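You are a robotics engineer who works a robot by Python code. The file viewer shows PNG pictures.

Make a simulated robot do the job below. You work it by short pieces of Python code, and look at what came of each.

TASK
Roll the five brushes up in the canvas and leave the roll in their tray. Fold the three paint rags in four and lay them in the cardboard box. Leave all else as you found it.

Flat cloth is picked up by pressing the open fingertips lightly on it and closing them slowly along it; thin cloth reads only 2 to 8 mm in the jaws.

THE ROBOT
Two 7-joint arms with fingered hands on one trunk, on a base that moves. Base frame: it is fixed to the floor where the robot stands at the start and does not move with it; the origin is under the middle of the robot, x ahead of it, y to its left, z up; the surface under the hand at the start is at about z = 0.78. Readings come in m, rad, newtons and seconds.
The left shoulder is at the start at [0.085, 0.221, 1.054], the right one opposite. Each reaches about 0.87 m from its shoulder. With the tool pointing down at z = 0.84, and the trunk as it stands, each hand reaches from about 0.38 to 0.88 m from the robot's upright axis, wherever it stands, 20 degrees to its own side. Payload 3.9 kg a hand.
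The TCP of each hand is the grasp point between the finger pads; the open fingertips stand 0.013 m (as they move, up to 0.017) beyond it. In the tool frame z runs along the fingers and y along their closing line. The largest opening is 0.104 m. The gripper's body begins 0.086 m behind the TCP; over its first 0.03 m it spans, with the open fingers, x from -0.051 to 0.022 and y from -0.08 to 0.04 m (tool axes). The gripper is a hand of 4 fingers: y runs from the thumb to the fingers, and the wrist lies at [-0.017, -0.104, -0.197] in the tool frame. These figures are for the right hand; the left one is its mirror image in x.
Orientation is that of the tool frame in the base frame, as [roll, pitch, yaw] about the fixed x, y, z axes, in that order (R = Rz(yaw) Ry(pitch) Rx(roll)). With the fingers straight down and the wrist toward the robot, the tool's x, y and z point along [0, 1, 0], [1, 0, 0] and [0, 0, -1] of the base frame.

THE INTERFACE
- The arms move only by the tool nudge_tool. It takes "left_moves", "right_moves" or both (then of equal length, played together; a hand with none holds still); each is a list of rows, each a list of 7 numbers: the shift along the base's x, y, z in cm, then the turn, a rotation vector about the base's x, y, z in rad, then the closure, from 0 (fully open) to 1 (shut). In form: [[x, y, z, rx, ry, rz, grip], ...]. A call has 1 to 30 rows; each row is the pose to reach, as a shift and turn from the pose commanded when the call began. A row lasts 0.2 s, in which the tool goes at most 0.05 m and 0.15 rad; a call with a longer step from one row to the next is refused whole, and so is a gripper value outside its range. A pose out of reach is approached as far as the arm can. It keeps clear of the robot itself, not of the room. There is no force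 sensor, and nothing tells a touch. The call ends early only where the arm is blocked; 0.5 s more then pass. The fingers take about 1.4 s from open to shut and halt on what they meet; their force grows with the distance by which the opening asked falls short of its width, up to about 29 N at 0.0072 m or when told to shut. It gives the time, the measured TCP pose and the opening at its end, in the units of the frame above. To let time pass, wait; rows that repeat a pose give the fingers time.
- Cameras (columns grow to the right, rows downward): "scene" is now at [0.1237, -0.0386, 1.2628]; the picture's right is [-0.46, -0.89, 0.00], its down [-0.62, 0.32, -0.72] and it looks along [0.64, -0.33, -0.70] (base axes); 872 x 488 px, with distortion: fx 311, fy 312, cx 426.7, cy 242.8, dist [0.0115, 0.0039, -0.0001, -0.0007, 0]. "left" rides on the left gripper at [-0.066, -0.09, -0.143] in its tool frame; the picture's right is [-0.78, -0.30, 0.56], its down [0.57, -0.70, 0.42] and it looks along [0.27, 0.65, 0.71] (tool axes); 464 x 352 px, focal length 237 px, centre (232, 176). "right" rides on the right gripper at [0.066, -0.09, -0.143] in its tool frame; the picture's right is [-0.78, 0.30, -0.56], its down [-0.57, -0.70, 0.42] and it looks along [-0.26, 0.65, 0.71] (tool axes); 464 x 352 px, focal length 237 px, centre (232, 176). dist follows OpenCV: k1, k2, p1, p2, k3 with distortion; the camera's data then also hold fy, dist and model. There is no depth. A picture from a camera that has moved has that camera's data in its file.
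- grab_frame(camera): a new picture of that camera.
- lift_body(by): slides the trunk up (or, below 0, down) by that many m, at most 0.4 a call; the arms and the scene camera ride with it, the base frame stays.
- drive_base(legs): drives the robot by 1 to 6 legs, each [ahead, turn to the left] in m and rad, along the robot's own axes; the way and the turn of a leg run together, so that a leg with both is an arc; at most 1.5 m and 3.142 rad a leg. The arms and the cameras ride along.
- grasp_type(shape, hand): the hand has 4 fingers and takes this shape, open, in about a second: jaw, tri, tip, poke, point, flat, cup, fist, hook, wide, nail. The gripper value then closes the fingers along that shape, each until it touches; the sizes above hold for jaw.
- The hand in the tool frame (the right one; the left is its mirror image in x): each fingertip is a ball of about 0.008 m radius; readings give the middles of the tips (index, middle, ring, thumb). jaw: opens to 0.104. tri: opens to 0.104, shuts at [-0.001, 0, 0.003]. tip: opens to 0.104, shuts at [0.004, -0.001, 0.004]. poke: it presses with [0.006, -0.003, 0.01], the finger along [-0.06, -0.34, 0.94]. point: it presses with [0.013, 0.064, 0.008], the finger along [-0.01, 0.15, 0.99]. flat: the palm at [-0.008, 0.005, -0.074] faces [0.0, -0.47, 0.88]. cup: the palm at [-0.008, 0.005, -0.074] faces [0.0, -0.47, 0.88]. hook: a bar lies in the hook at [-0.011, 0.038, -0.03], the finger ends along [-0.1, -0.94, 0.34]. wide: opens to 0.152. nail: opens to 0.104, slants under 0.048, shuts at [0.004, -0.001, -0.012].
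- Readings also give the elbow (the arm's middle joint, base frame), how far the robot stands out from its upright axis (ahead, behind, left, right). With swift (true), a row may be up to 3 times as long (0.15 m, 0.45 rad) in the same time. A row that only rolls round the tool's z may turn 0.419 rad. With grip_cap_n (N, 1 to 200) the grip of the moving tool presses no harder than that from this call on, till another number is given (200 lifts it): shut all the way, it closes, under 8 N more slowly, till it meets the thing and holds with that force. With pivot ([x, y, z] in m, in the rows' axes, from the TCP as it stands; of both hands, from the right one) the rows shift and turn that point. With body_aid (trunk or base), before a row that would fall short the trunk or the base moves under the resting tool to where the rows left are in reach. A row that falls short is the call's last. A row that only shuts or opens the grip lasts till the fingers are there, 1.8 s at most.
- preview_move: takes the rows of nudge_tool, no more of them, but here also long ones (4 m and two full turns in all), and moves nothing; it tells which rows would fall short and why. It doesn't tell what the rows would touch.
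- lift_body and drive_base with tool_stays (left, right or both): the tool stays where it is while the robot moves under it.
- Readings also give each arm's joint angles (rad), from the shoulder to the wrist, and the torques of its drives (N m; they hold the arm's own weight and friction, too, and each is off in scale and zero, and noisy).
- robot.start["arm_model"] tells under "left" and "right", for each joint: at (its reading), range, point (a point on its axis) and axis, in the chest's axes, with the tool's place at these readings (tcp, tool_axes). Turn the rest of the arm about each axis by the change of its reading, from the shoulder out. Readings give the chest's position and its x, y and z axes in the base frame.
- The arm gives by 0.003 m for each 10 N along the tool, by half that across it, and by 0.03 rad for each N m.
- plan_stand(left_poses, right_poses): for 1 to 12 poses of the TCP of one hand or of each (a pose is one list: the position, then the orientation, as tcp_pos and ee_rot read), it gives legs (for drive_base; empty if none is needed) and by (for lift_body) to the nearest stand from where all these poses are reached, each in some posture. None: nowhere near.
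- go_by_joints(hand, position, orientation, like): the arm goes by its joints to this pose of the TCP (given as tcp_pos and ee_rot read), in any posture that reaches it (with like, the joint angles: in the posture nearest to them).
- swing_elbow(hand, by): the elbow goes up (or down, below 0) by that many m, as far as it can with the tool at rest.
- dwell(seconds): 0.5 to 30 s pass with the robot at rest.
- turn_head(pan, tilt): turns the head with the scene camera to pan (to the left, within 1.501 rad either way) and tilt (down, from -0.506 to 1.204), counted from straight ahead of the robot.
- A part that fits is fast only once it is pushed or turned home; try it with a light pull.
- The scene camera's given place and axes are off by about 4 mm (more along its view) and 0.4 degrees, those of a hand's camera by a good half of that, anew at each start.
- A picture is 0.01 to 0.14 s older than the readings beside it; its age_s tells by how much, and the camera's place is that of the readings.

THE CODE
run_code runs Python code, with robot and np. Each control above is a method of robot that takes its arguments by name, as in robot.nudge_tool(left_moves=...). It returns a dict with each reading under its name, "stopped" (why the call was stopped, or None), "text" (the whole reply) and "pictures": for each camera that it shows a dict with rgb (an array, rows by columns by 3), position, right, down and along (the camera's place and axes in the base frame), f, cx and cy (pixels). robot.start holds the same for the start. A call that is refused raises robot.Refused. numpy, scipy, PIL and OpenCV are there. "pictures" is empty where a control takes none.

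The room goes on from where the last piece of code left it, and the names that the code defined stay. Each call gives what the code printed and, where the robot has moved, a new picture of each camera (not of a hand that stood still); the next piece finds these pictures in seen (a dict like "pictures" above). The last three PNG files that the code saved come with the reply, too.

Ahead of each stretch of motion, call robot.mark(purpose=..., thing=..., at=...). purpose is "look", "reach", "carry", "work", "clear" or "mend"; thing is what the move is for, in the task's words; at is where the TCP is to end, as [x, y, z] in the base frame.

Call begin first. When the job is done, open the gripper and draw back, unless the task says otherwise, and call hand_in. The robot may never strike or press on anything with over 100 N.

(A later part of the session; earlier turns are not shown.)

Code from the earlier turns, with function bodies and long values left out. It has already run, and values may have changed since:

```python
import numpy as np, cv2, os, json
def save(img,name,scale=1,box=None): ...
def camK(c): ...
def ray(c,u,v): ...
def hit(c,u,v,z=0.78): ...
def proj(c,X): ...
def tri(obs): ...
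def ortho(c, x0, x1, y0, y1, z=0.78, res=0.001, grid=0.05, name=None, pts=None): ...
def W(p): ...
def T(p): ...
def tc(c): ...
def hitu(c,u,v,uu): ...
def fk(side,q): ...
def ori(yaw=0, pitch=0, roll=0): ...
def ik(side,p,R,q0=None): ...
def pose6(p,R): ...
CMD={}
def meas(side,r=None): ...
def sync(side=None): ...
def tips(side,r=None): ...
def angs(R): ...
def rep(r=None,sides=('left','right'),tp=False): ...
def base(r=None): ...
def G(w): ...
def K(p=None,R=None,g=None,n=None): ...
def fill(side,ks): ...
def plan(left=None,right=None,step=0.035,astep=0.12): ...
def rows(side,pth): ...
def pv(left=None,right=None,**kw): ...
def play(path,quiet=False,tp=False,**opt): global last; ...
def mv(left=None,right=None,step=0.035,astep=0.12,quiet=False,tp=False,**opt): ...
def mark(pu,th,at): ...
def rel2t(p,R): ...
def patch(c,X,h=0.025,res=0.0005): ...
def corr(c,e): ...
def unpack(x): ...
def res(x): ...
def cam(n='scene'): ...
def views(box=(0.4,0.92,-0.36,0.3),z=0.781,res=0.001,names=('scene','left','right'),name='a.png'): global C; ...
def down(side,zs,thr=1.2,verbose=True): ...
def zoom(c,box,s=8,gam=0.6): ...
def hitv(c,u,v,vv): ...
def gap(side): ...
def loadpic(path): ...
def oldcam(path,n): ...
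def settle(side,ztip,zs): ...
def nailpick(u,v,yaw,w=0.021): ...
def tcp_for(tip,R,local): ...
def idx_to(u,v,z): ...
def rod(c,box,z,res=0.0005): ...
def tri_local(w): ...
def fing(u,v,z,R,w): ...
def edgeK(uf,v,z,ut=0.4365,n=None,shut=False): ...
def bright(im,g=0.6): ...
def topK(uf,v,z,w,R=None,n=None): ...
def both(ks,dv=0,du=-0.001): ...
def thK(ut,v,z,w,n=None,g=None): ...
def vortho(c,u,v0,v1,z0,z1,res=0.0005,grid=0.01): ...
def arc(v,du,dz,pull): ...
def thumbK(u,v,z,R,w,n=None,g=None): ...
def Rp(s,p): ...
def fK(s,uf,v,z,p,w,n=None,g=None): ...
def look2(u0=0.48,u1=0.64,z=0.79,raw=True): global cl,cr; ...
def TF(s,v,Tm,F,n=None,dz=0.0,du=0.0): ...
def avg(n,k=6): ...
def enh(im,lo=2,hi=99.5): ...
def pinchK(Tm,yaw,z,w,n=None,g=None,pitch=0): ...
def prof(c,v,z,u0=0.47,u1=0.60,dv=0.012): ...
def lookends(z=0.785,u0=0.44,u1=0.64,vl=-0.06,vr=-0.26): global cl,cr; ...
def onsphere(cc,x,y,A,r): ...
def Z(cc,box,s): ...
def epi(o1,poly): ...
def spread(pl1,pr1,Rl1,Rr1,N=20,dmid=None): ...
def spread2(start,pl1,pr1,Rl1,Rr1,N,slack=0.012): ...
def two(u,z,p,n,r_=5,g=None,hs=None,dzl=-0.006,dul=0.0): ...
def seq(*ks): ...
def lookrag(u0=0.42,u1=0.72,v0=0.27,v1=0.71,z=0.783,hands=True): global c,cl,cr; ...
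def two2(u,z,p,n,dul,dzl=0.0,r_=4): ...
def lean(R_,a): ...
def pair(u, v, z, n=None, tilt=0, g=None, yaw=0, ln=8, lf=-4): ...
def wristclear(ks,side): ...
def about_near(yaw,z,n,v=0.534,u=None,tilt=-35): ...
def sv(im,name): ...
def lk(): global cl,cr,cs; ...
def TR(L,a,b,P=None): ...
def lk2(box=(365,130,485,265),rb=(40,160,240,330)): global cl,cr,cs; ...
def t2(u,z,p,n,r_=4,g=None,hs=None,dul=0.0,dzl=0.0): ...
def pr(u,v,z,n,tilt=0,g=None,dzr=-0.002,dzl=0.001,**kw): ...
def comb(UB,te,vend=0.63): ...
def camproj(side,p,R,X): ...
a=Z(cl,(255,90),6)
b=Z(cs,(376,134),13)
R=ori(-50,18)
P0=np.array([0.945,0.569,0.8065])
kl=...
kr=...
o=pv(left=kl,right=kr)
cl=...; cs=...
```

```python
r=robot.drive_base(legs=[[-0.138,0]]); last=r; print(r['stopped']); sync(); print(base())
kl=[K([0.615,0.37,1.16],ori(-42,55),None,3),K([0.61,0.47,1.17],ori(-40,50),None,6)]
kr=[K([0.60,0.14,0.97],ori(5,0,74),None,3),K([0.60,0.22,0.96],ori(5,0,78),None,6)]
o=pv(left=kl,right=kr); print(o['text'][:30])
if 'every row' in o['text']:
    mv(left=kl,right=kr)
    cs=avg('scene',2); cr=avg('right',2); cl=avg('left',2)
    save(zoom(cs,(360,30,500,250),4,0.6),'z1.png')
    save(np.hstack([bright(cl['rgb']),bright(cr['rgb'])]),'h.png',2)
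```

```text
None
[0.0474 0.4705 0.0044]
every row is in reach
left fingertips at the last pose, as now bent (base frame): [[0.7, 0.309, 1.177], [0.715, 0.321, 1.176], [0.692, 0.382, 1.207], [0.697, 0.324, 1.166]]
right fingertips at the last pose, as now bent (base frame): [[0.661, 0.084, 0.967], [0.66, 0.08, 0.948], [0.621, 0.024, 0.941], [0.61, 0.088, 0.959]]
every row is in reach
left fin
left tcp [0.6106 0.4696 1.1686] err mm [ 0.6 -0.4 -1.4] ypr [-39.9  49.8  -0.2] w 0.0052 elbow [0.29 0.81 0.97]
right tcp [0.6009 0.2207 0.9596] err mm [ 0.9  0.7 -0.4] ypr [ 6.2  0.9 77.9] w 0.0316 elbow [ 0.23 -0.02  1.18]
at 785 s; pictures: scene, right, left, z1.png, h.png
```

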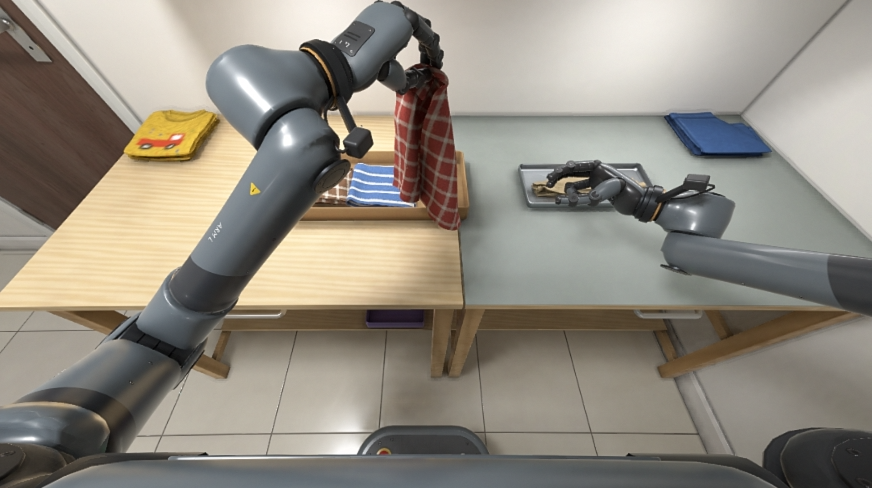

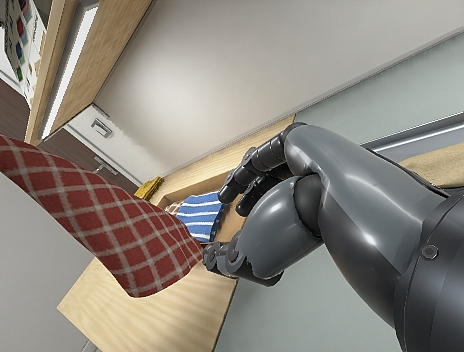

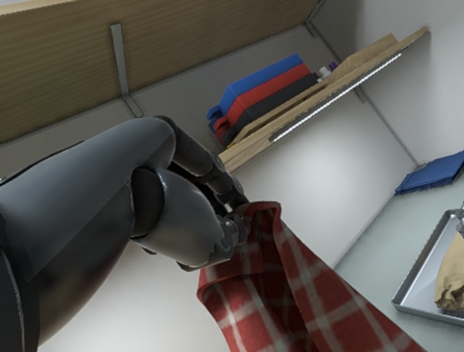

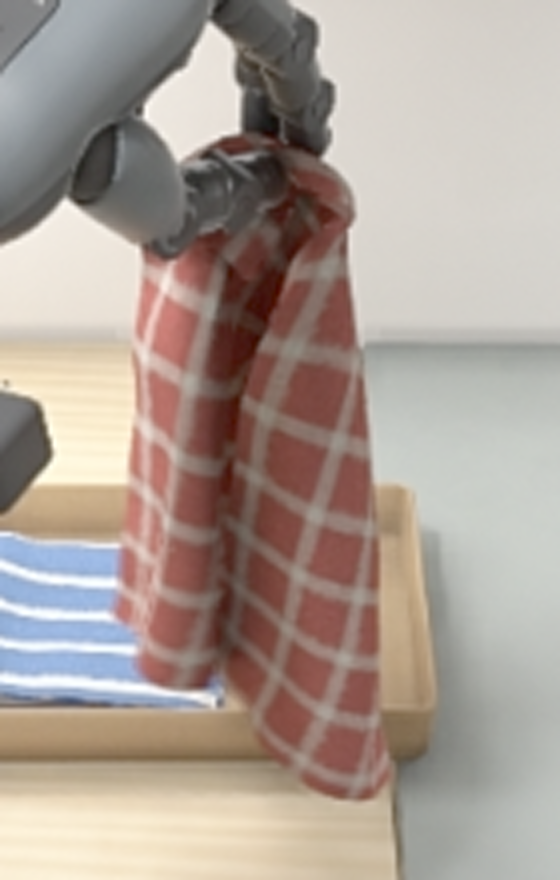

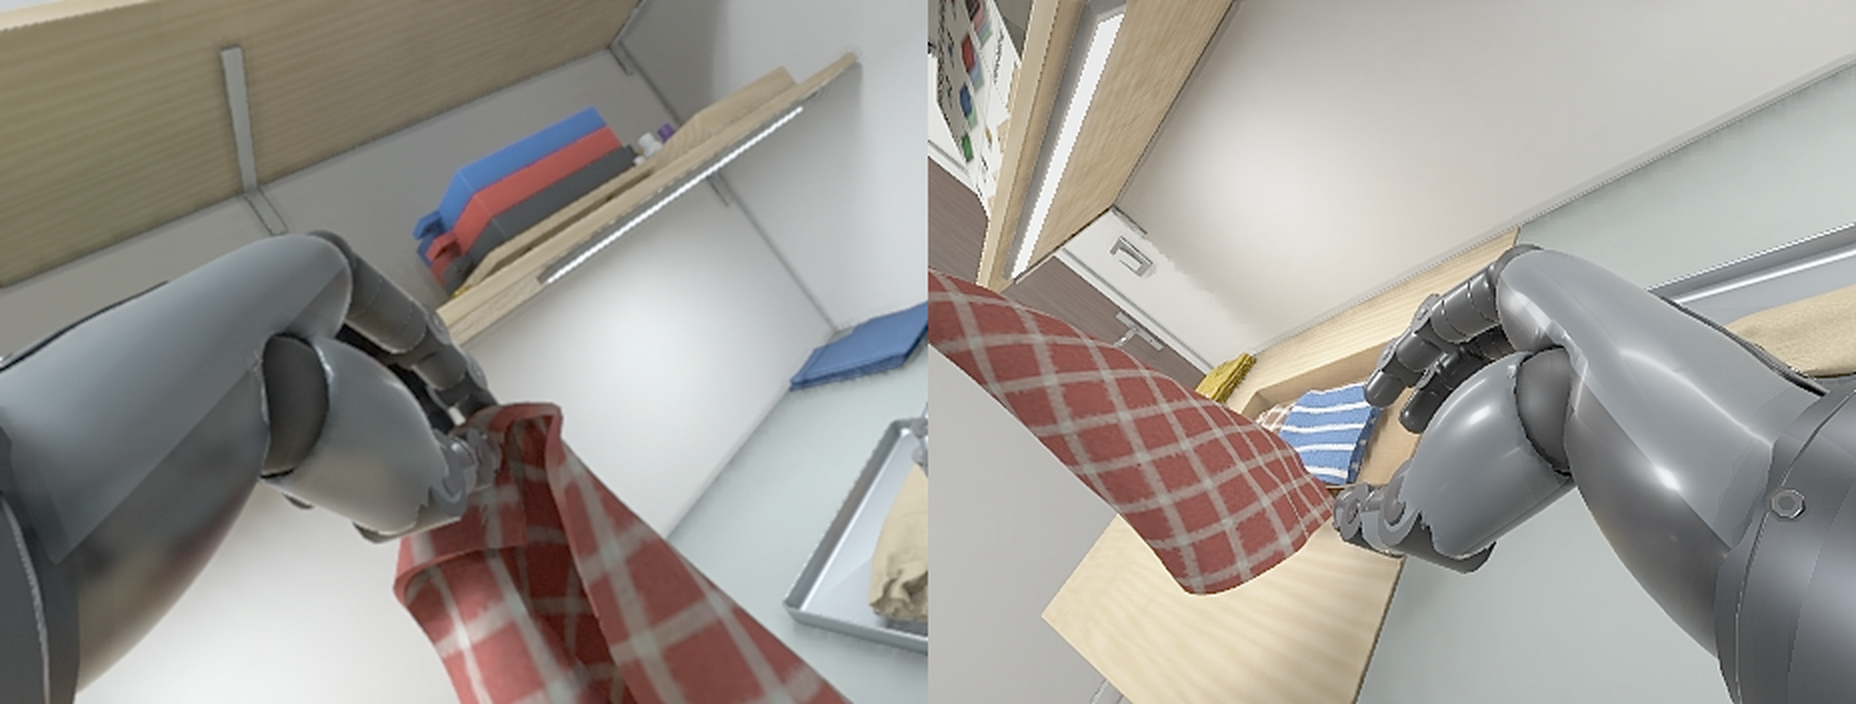

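```python
cs=avg('scene',3); cr=avg('right',3); cl=avg('left',3)
save(zoom(cs,(380,55,470,240),6,0.5),'z1.png')
save(zoom(cr,(0,120,220,310),5,0.5),'z2.png')
save(zoom(cl,(180,180,440,352),4,0.45),'z3.png')
```

```text
at 788 s; pictures: z1.png, z2.png, z3.png
```

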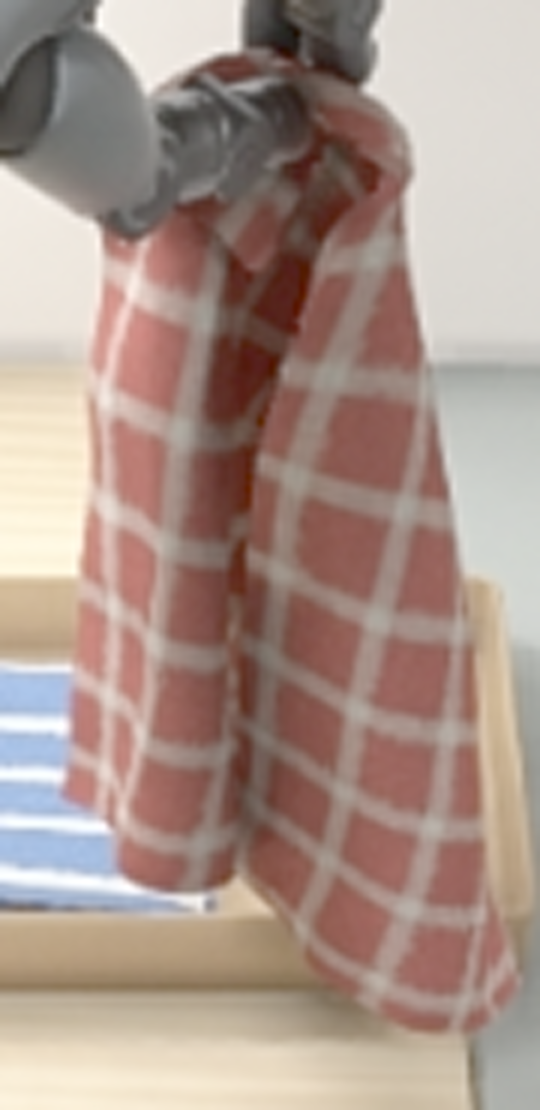

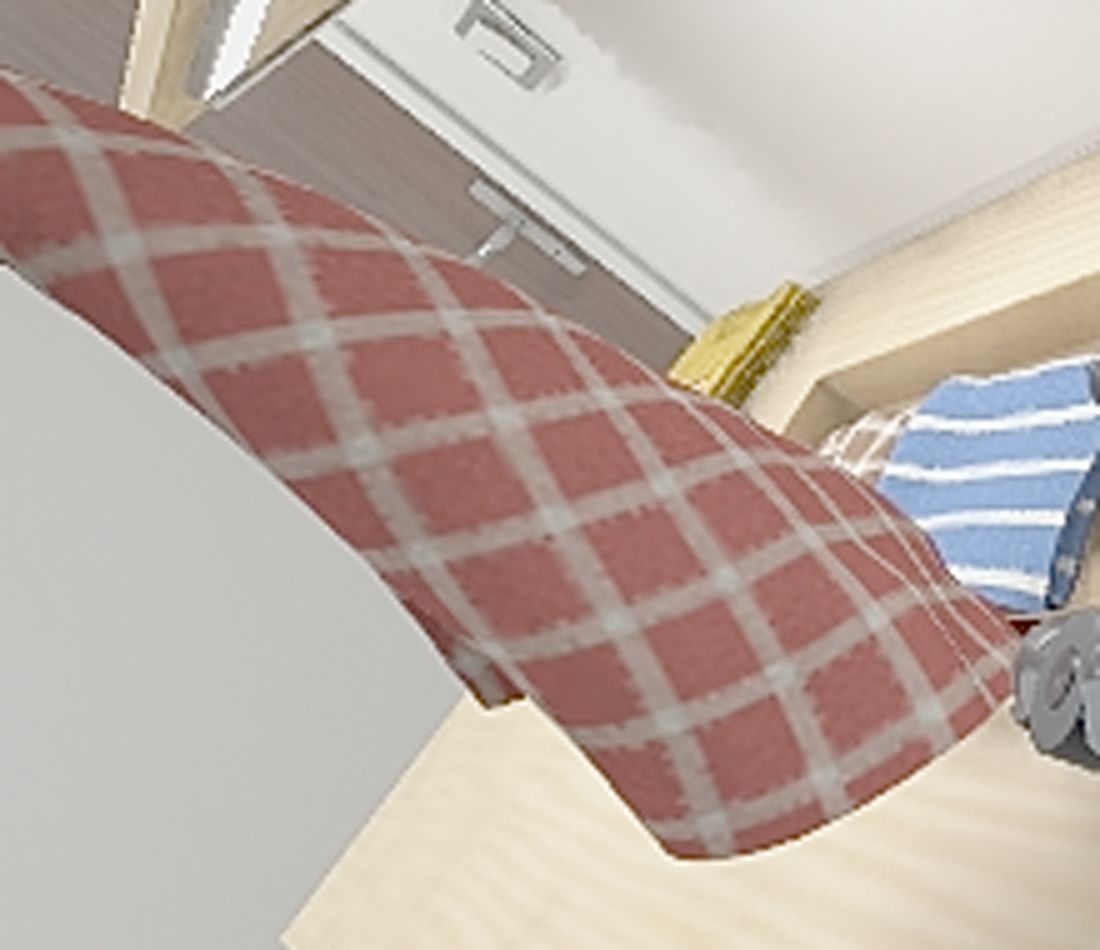

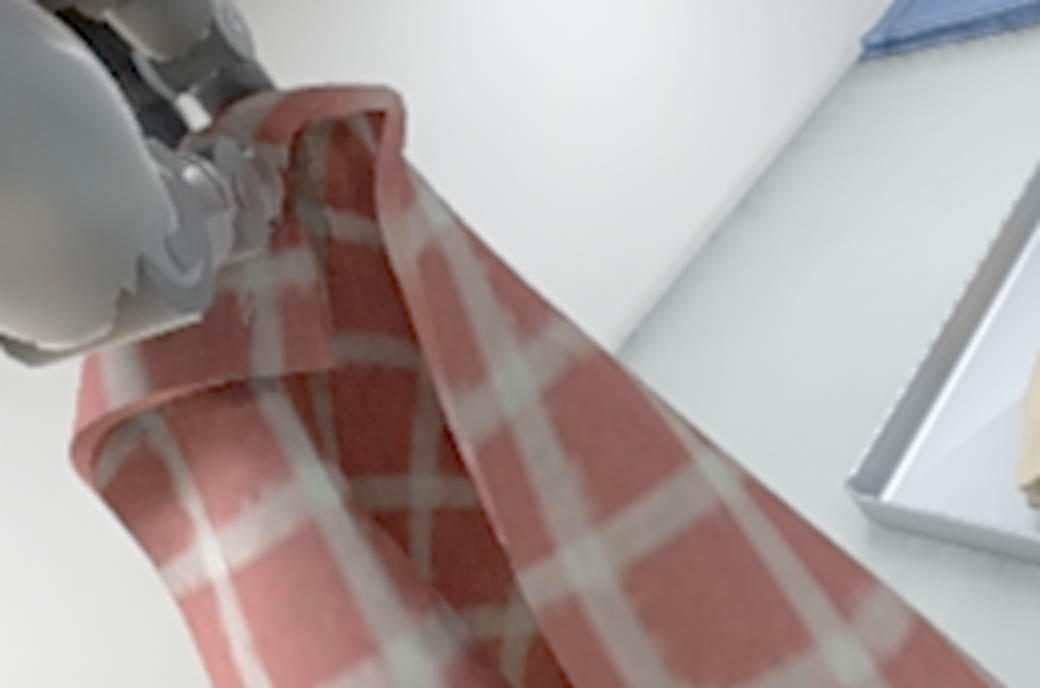

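```python
a=Z(cs,(380,55),6); b=Z(cr,(0,120),5)
P=meas('left')[0]
pts=TR([('D',(65,795),(490,708)),('x10-3',(378,990),(655,832)),('x10-4',(465,1010),(712,828)),('x9-3',(410,915),(590,738)),('x8-3',(435,830),(505,655))],a,b,P)
for p1,R1 in [([0.62,0.47,1.24],ori(35,45,0)),([0.62,0.47,1.24],ori(45,20,-30)),([0.62,0.47,1.24],ori(45,0,-60)),([0.62,0.47,1.24],ori(20,30,0)),([0.64,0.50,1.24],ori(50,30,-30))]:
    ks=[K(p1,R1,None,14)]
    o=pv(left=ks); print('>>',o['text'][:150].split('\n')[0])
```

```text
D [0.5793 0.5331 0.9598] 0.0157 0.221
x10-3 [0.5546 0.4363 0.9171] 0.0028 0.26
x10-4 [0.5559 0.4087 0.9124] 0.0015 0.269
x9-3 [0.5629 0.4281 0.9476] 0.0001 0.23
x8-3 [0.5683 0.4224 0.9794] 0.0002 0.2
every row is in reach
left fingertips at the last pose, as now bent (base frame): [[0.724, 0.318, 1.246], [0.716, 0.335, 1.245], [0.653, 0.33, 1.281], [0.707, 0.318, 1.237]]
>> every row is in reach
every row is in reach
left fingertips at the last pose, as now bent (base frame): [[0.724, 0.322, 1.244], [0.715, 0.335, 1.234], [0.657, 0.353, 1.275], [0.707, 0.317, 1.239]]
>> every row is in reach
every row is in reach
left fingertips at the last pose, as now bent (base frame): [[0.724, 0.321, 1.244], [0.718, 0.328, 1.228], [0.668, 0.377, 1.245], [0.706, 0.318, 1.24]]
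>> every row is in reach
every row is in reach
left fingertips at the last pose, as now bent (base frame): [[0.724, 0.314, 1.242], [0.72, 0.333, 1.242], [0.67, 0.346, 1.292], [0.706, 0.319, 1.237]]
>> every row is in reach
every row is in reach
left fingertips at the last pose, as now bent (base frame): [[0.749, 0.349, 1.246], [0.739, 0.361, 1.236], [0.675, 0.365, 1.27], [0.734, 0.342, 1.238]]
>> every row is in reach
at 788 s; pictures: scene
```

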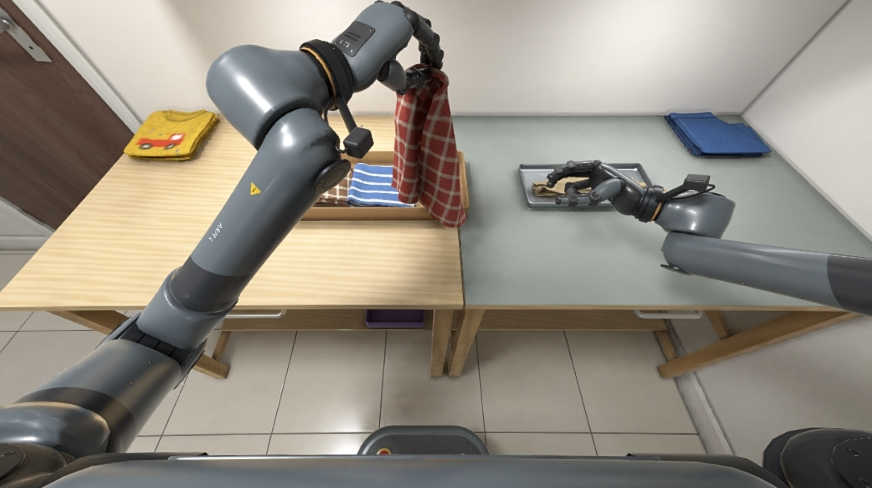

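```python
kl=[K([0.62,0.49,1.225],ori(42,35,-15),None,16)]
kr=[K([0.60,0.27,0.93],ori(5,0,80),None,16)]
o=pv(left=kl,right=kr); print(o['text'][:30])
if 'every row' in o['text']:
    mark('work','red rag',[0.62,0.49,1.225])
    mv(left=kl,right=kr)
lk2((365,100,485,250),(0,130,240,330))
```

```text
every row is in reach
left fingertips at the last pose, as now bent (base frame): [[0.728, 0.34, 1.23], [0.719, 0.356, 1.225], [0.658, 0.356, 1.264], [0.712, 0.337, 1.222]]
right fingertips at the last pose, as now bent (base frame): [[0.672, 0.133, 0.937], [0.672, 0.129, 0.918], [0.632, 0.074, 0.909], [0.621, 0.137, 0.929]]
every row is in reach
left fin
left tcp [0.6205 0.488  1.2233] err mm [ 0.5 -2.  -1.7] ypr [ 42.1  34.9 -15. ] w 0.0052 elbow [0.36 0.58 1.04]
right tcp [0.602  0.2696 0.9295] err mm [ 2.  -0.4 -0.5] ypr [ 4.1 -1.2 79.9] w 0.0316 elbow [ 0.24 -0.01  1.15]
at 792 s; pictures: scene, right, left, z1.png, z2.png
```

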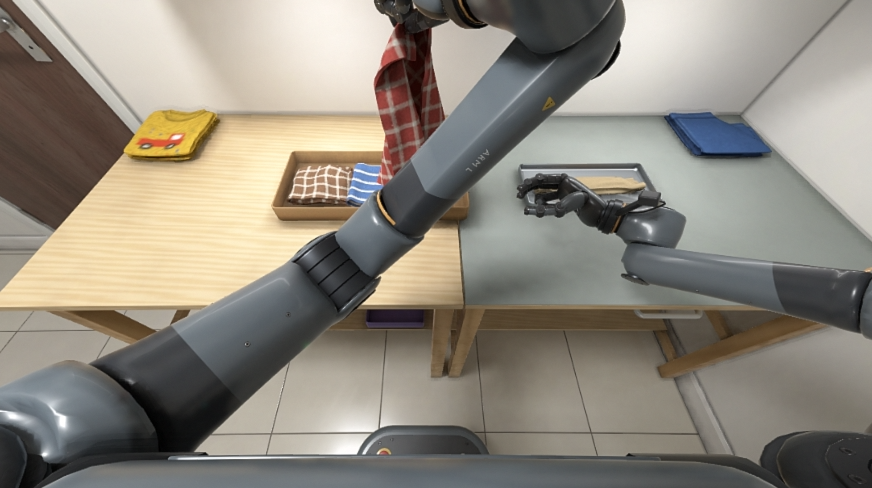

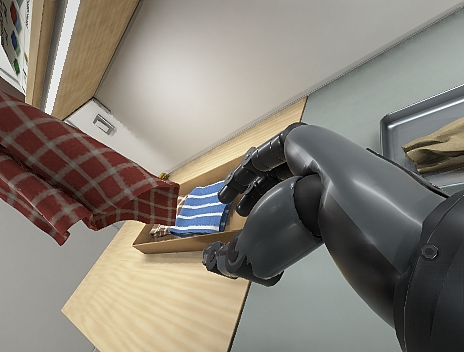

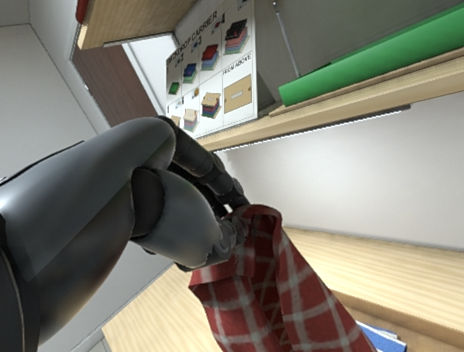

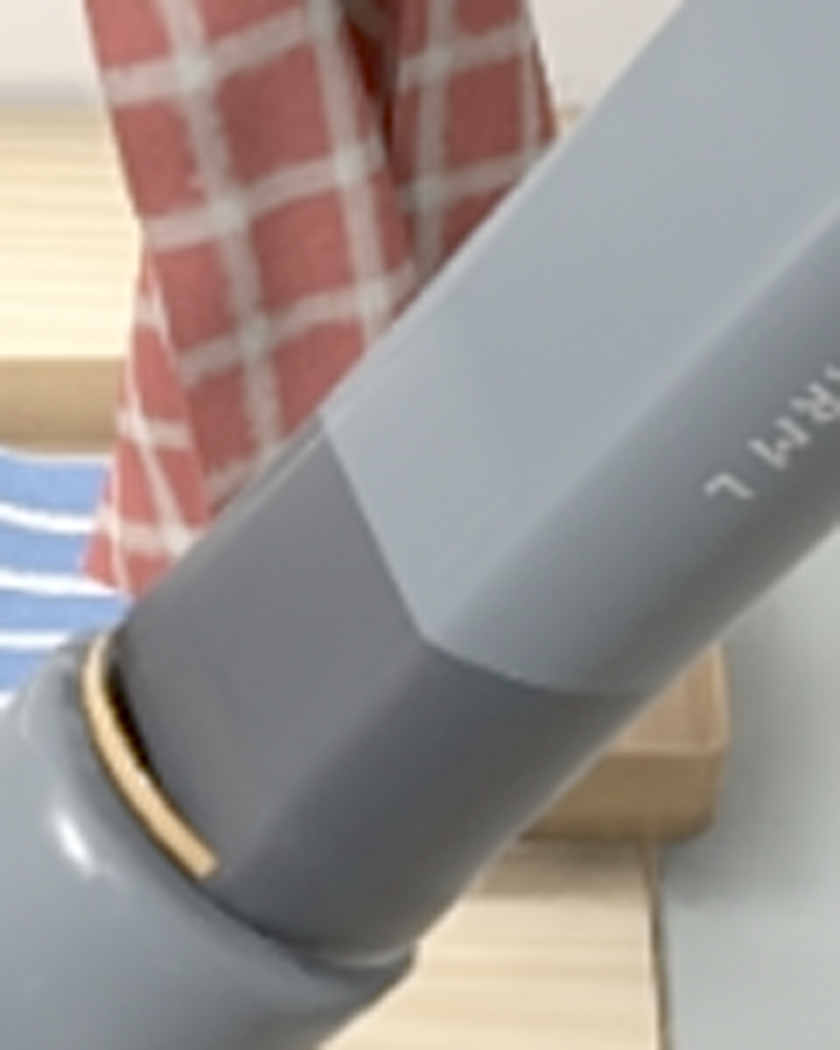

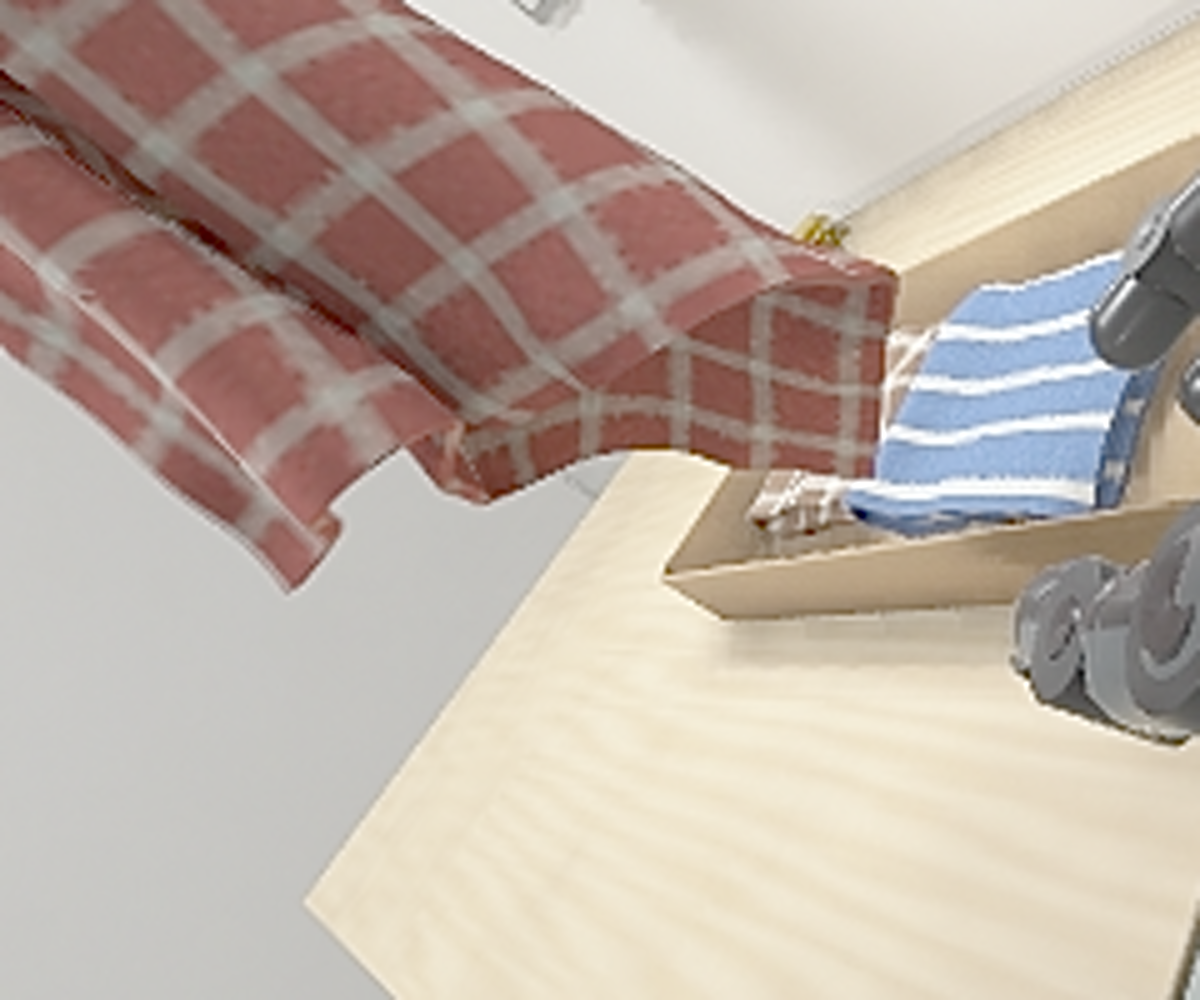

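```python
mark('look','red rag corner',[0.62,0.49,1.225])
r=robot.swing_elbow(hand='left',by=0.17); last=r; print(r['stopped'], r['text'][:300]); sync()
lk2((365,100,485,250),(0,130,240,330))
```

```text
None time: 792.6
left_tcp_pos: [0.7132, 0.3387, 1.2234]
left_ee_rot: [2.531, 0.262, 2.079]
left_width: 0.0052
left_shape: tri
left_fingertips: [[-0.0082, 0.0116, 0.004], [0.0114, 0.0125, 0.0044], [0.0295, -0.0052, -0.064], [0.0011, -0.0037, 0.0002]]
left_joint angles: [1.033, -0.192, -0.513, 1.609, -0.91
at 793 s; pictures: scene, z1.png, z2.png
```

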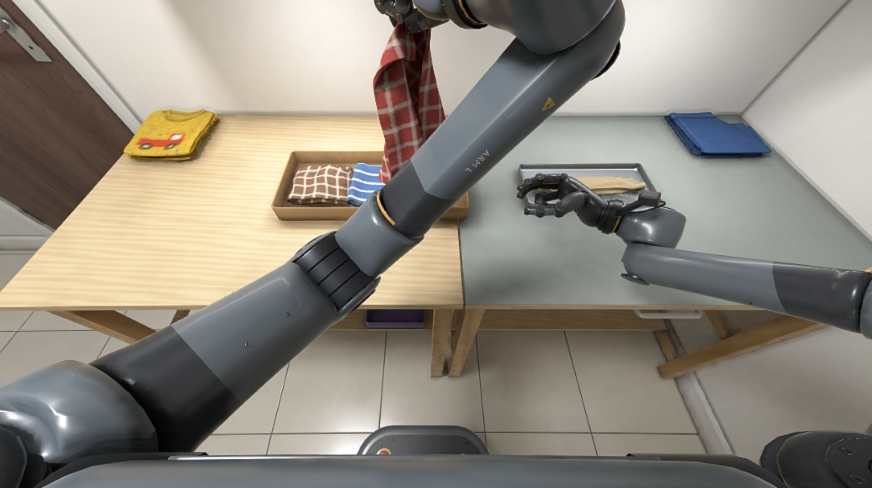

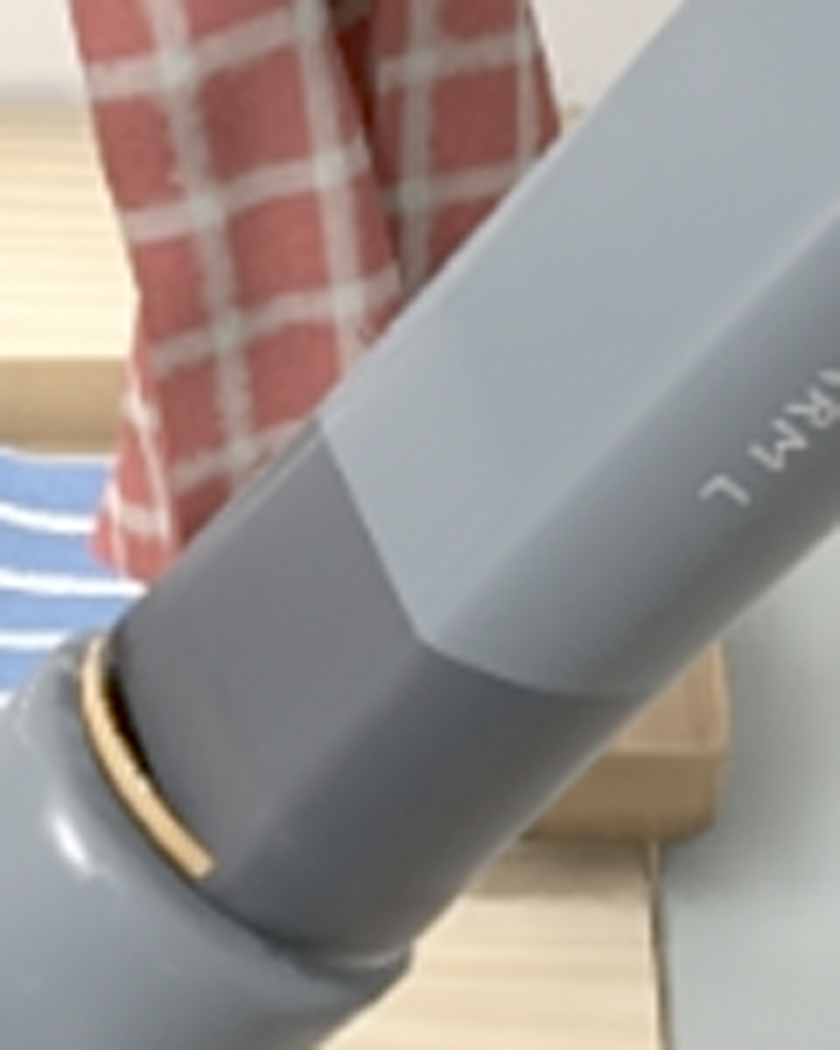

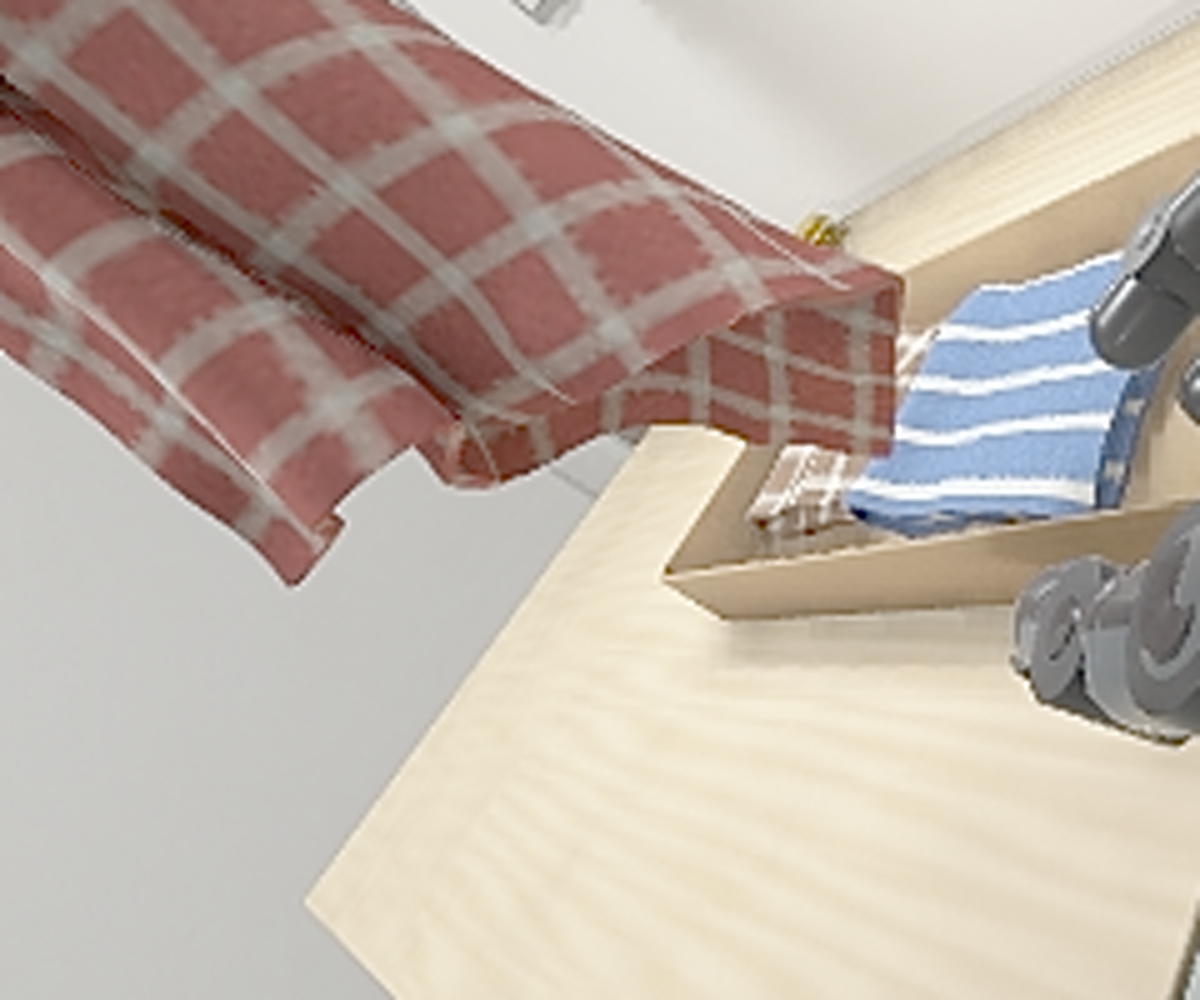

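```python
import time
time.sleep(2.5)
cr=avg('right',4); cs=avg('scene',3)
save(zoom(cr,(80,165,200,245),10,0.45),'z2.png')
save(zoom(cs,(365,140,425,200),12,0.6),'z1.png')
```

```text
at 795 s; pictures: z2.png, z1.png
```

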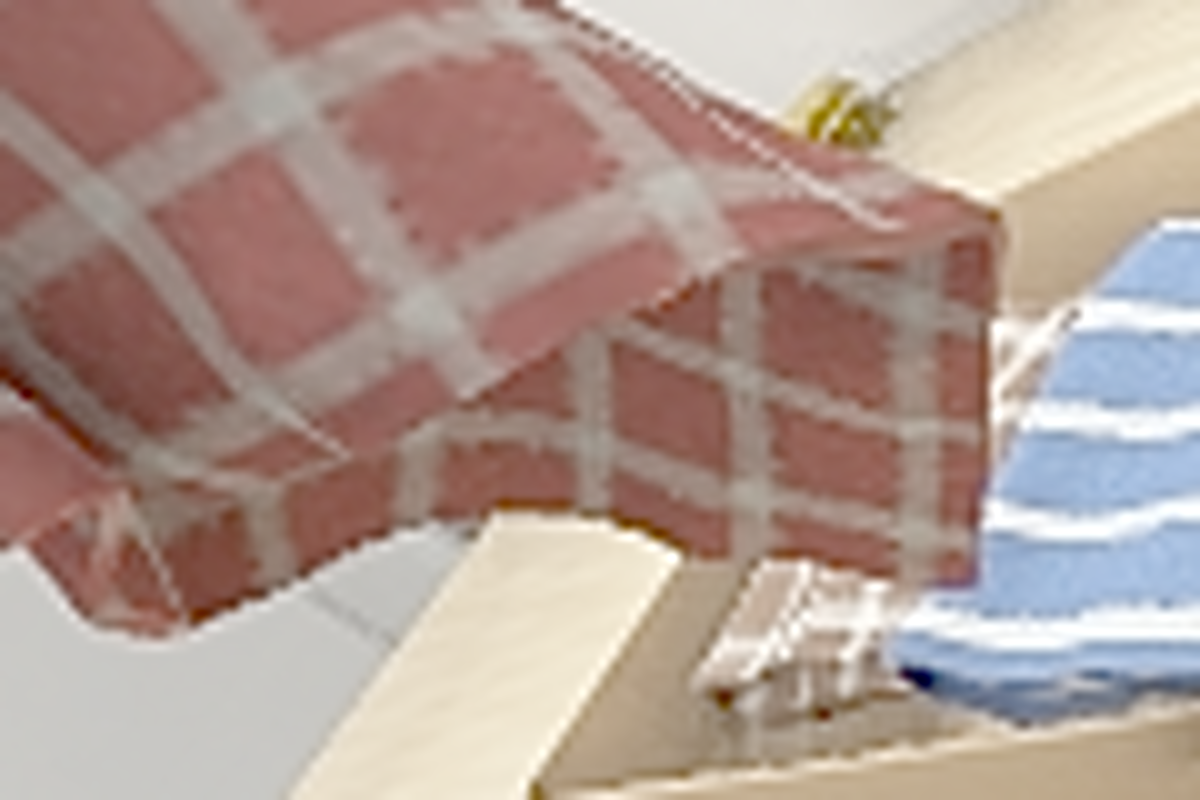

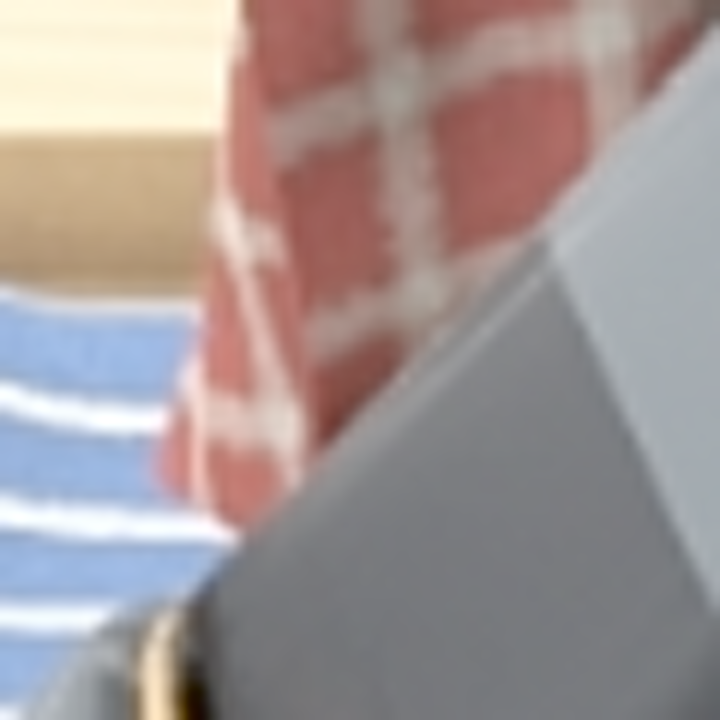

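```python
from scipy.optimize import least_squares
from scipy.spatial.transform import Rotation as Rot
b=Z(cr,(80,165),10)
o_=b(915,545); print(type(o_), len(o_), [type(x) for x in o_])
P=meas('left')[0]
for r_ in (0.36,0.375,0.39):
    print(r_, onsphere(cr,80+97.5,165+58.5,P,r_))
```

```text
<class 'tuple'> 3 [<class 'dict'>, <class 'float'>, <class 'float'>]
0.36 ([array([0.56 , 0.228, 0.982]), array([0.672, 0.515, 0.868])], np.float64(0.02704289662983625))
0.375 ([array([0.55 , 0.201, 0.993]), array([0.682, 0.542, 0.857])], np.float64(0.038067896629836256))
0.39 ([array([0.54 , 0.177, 1.003]), array([0.692, 0.566, 0.848])], np.float64(0.04954289662983627))
at 795 s; pictures: none, as the robot has not moved
```

```python
def patch(c,px,mod,init):
    px=np.array(px,float); mod=np.array(mod,float)
    best=[]
    for yaw in range(0,360,45):
        for fl in (1,-1):
            e=np.array([np.cos(np.radians(yaw)),np.sin(np.radians(yaw)),0])
            ex=(e+[0,0,1])/2**.5; ey=(-e+[0,0,1])/2**.5
            R0=np.c_[ex,ey,np.cross(ex,ey)]
            def f(x):
                R=Rot.from_rotvec(x[3:]).as_matrix()@R0
                X=x[:3]+mod@R[:,:2].T
                return np.array([np.array(proj(c,p_)).ravel()[:2] for p_ in X]).ravel()-px.ravel()
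            s=least_squares(f,np.r_[init,0,0,0])
            R=Rot.from_rotvec(s.x[3:]).as_matrix()@R0
            if not any(np.allclose(R,b_[2],atol=0.03) for b_ in best): best.append((s.cost,s.x[:3],R))
    best.sort(key=lambda t:t[0]); return best
q=lambda x,y:(80+x/10-0.5,165+y/10-0.5)
print(b(915,545)[1:],q(915,545))
px=[b(*p)[1:] for p in [(920,540),(920,432),(915,305),(750,500),(745,385),(592,447)]]
T_=0.0315
mod=[(0,0),(T_,0),(2*T_,0),(0,T_),(T_,T_),(0,2*T_)]
for c_,p_,R_ in patch(cr,px,mod,[0.67,0.52,0.87])[:3]:
    print(round(c_,2),p_,'eCB',R_[:,0],'eCD',R_[:,1],'n',R_[:,2],np.linalg.norm(p_-P))
```

```text
(171.05, 219.05) (171.0, 219.0)
0.35 [0.6763 0.525  0.8788] eCB [ 0.2043 -0.7613  0.6154] eCD [-0.1248  0.6033  0.7877] n [-0.9709 -0.2377  0.0282] 0.3509934539565709
3.6 [0.6807 0.5372 0.8746] eCB [0.8134 0.5295 0.2408] eCD [-0.3264  0.0729  0.9424] n [ 0.4815 -0.8451  0.2321] 0.35734040520286253
at 795 s; pictures: none, as the robot has not moved
```

```python
mark('work','red rag',[0.56,0.46,1.275])
r=robot.lift_body(by=0.05); last=r; print(r['stopped']); sync(); print(CMD['left'][0],CMD['right'][0])
kl=[K([0.612,0.486,1.274],None,None,2),K([0.568,0.466,1.275],None,None,4),K([0.56,0.462,1.275],None,None,2)]
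kr=[K([0.605,0.28,0.97],ori(6,0,83),None,2),K([0.625,0.32,0.93],ori(10,0,96),None,4),K([0.63,0.33,0.92],ori(12,0,100),None,2)]
o=pv(left=kl,right=kr); print(o['text'][:30])
if 'every row' in o['text']:
    mv(left=kl,right=kr)
lk2((365,120,485,250),(0,130,260,340))
```

```text
None
[0.6227 0.4892 1.2728] [0.6027 0.2699 0.9792]
left hand would fall short: row 3, 4, 5, 6, 7, 8 (row 3: the arm would meet the robot's body; short by 0.006 m and 0.0 rad; another posture of the arm reaches the last pose; with body_aid the robot looks for a place from which the rows are in reach)
left fingertips at the last pose, as now bent (base frame): [[0.66, 0.327, 1.282], [0.651, 0.343, 1.277], [0.59, 0.343, 1.316], [0.644, 0.326, 1.274]]
right fingertips at the last pose, as now bent (base frame): [[0.712, 0.184, 0.93], [0.712, 0.188, 0.91], [0.679, 0.135, 0.881], [0.661, 0.186, 0.921]]
left hand would fall short: ro
at 796 s; pictures: scene, right, left, z1.png, z2.png
```

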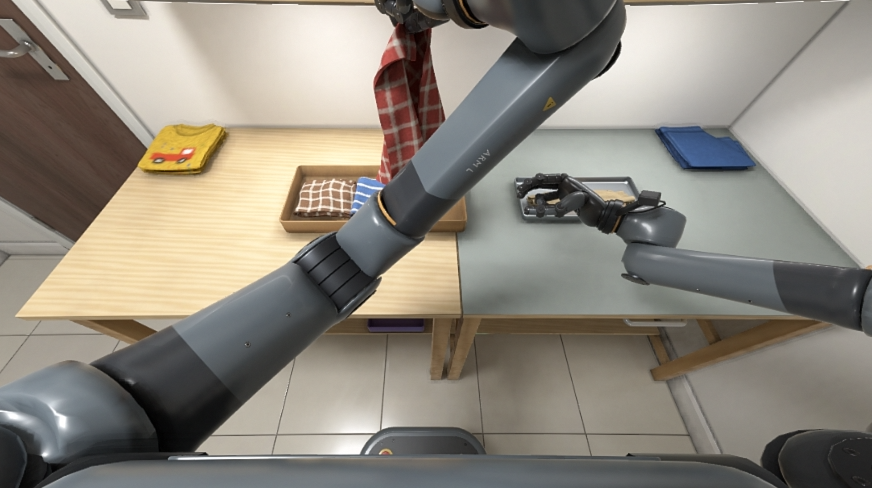

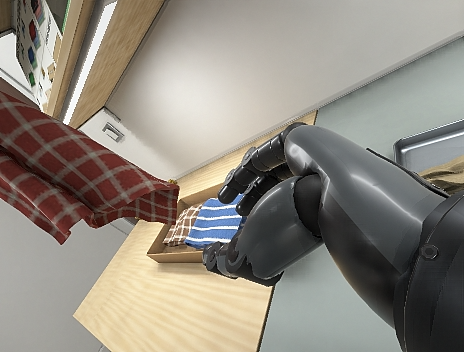

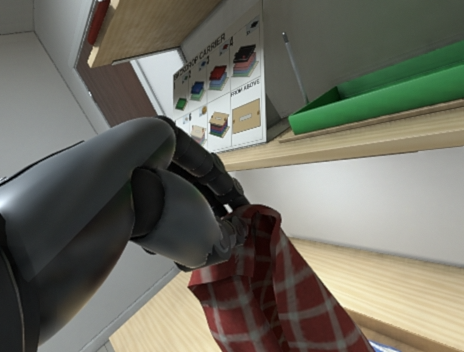

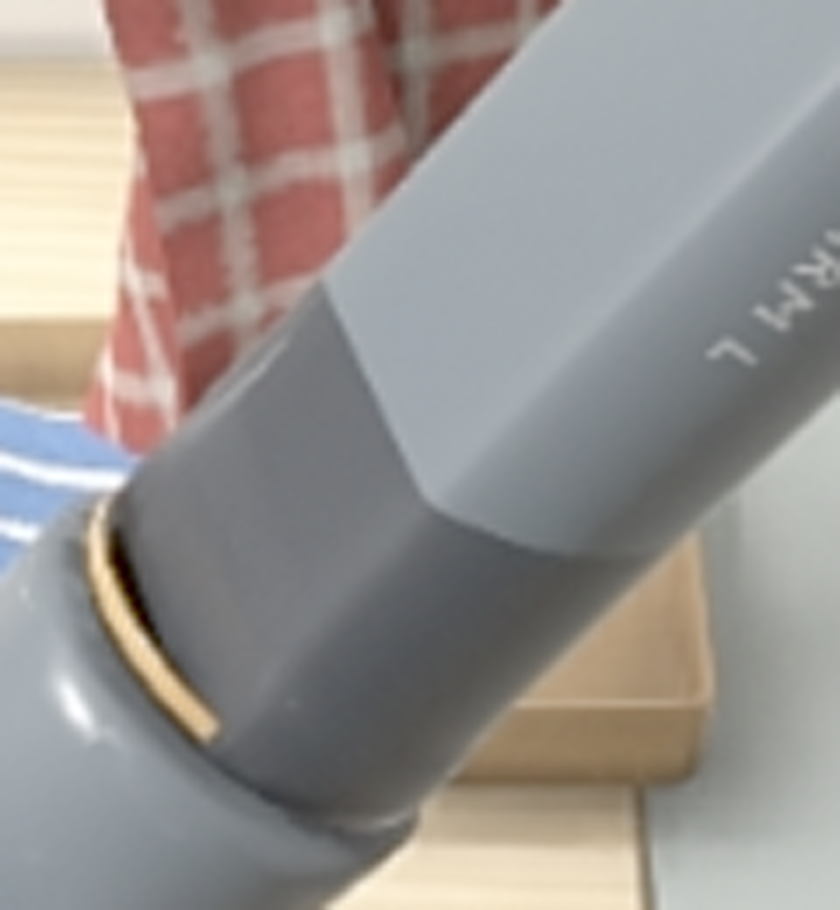

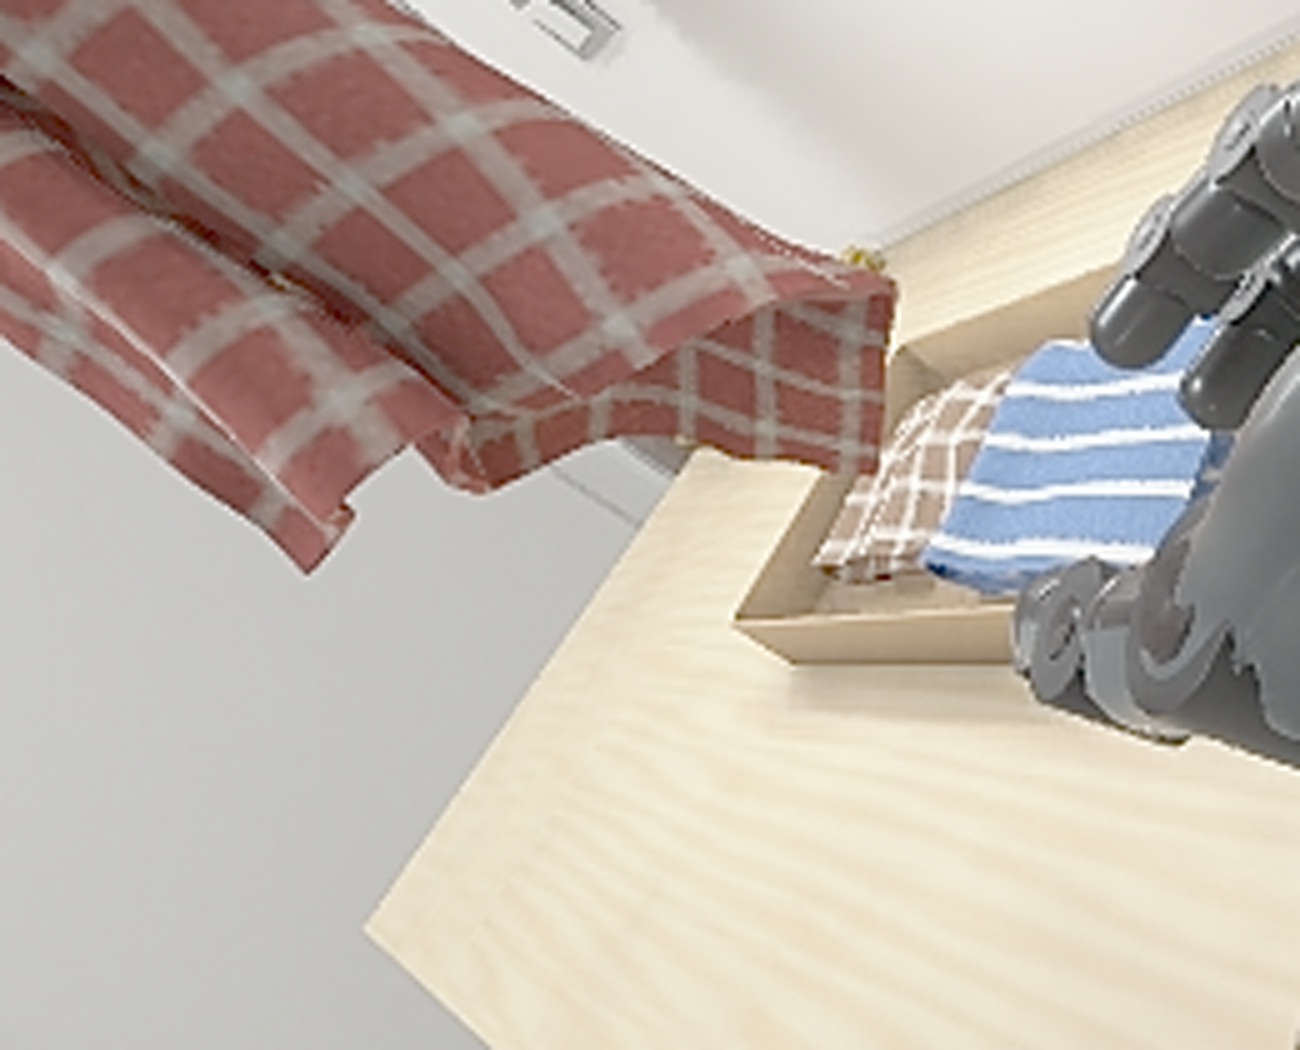

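```python
cr0=avg('right',4); c0=cr0
save(zoom(cr0,(80,165,200,245),10,0.45),'z0.png')
PC=np.array([0.677,0.527,0.938])
R=ori(12,0,94)
mark('reach','red rag corner',list(PC))
kr=[K([0.66,0.36,0.935],ori(8,0,88),G(0.04),5),K(PC-0.085*R[:,2]+[0,0,-0.012],R,None,4)]
o=pv(right=kr); print(o['text'][:30])
if 'every row' in o['text']:
    mv(right=kr,tp=True)
cr=avg('right',4); cs=avg('scene',3)
save(zoom(cr,(90,110,270,290),6,0.45),'z2.png')
save(zoom(cs,(365,120,505,250),6,0.6),'z1.png')
```

```text
every row is in reach
right fingertips at the last pose, as now bent (base frame): [[0.8, 0.282, 0.929], [0.8, 0.284, 0.91], [0.767, 0.228, 0.886], [0.749, 0.283, 0.92]]
every row is in reach
right fi
right tcp [0.6944 0.4439 0.9176] err mm [-0.2 -0.2 -2.5] ypr [-168.2  179.9   85.6] w 0.0376 elbow [0.36 0.14 1.09]
   tips [[0.7208, 0.4527, 0.9262], [0.7204, 0.4541, 0.9068], [0.6977, 0.3918, 0.8831], [0.6654, 0.4413, 0.9177]] 
   q [0.895, 0.62, -1.58, 0.958, 0.726, 0.92, 2.117] tau [17.21, 4.35, 7.31, 1.39, -0.3, 0.97, -0.24]
at 800 s; pictures: scene, right, z0.png, z2.png, z1.png
```

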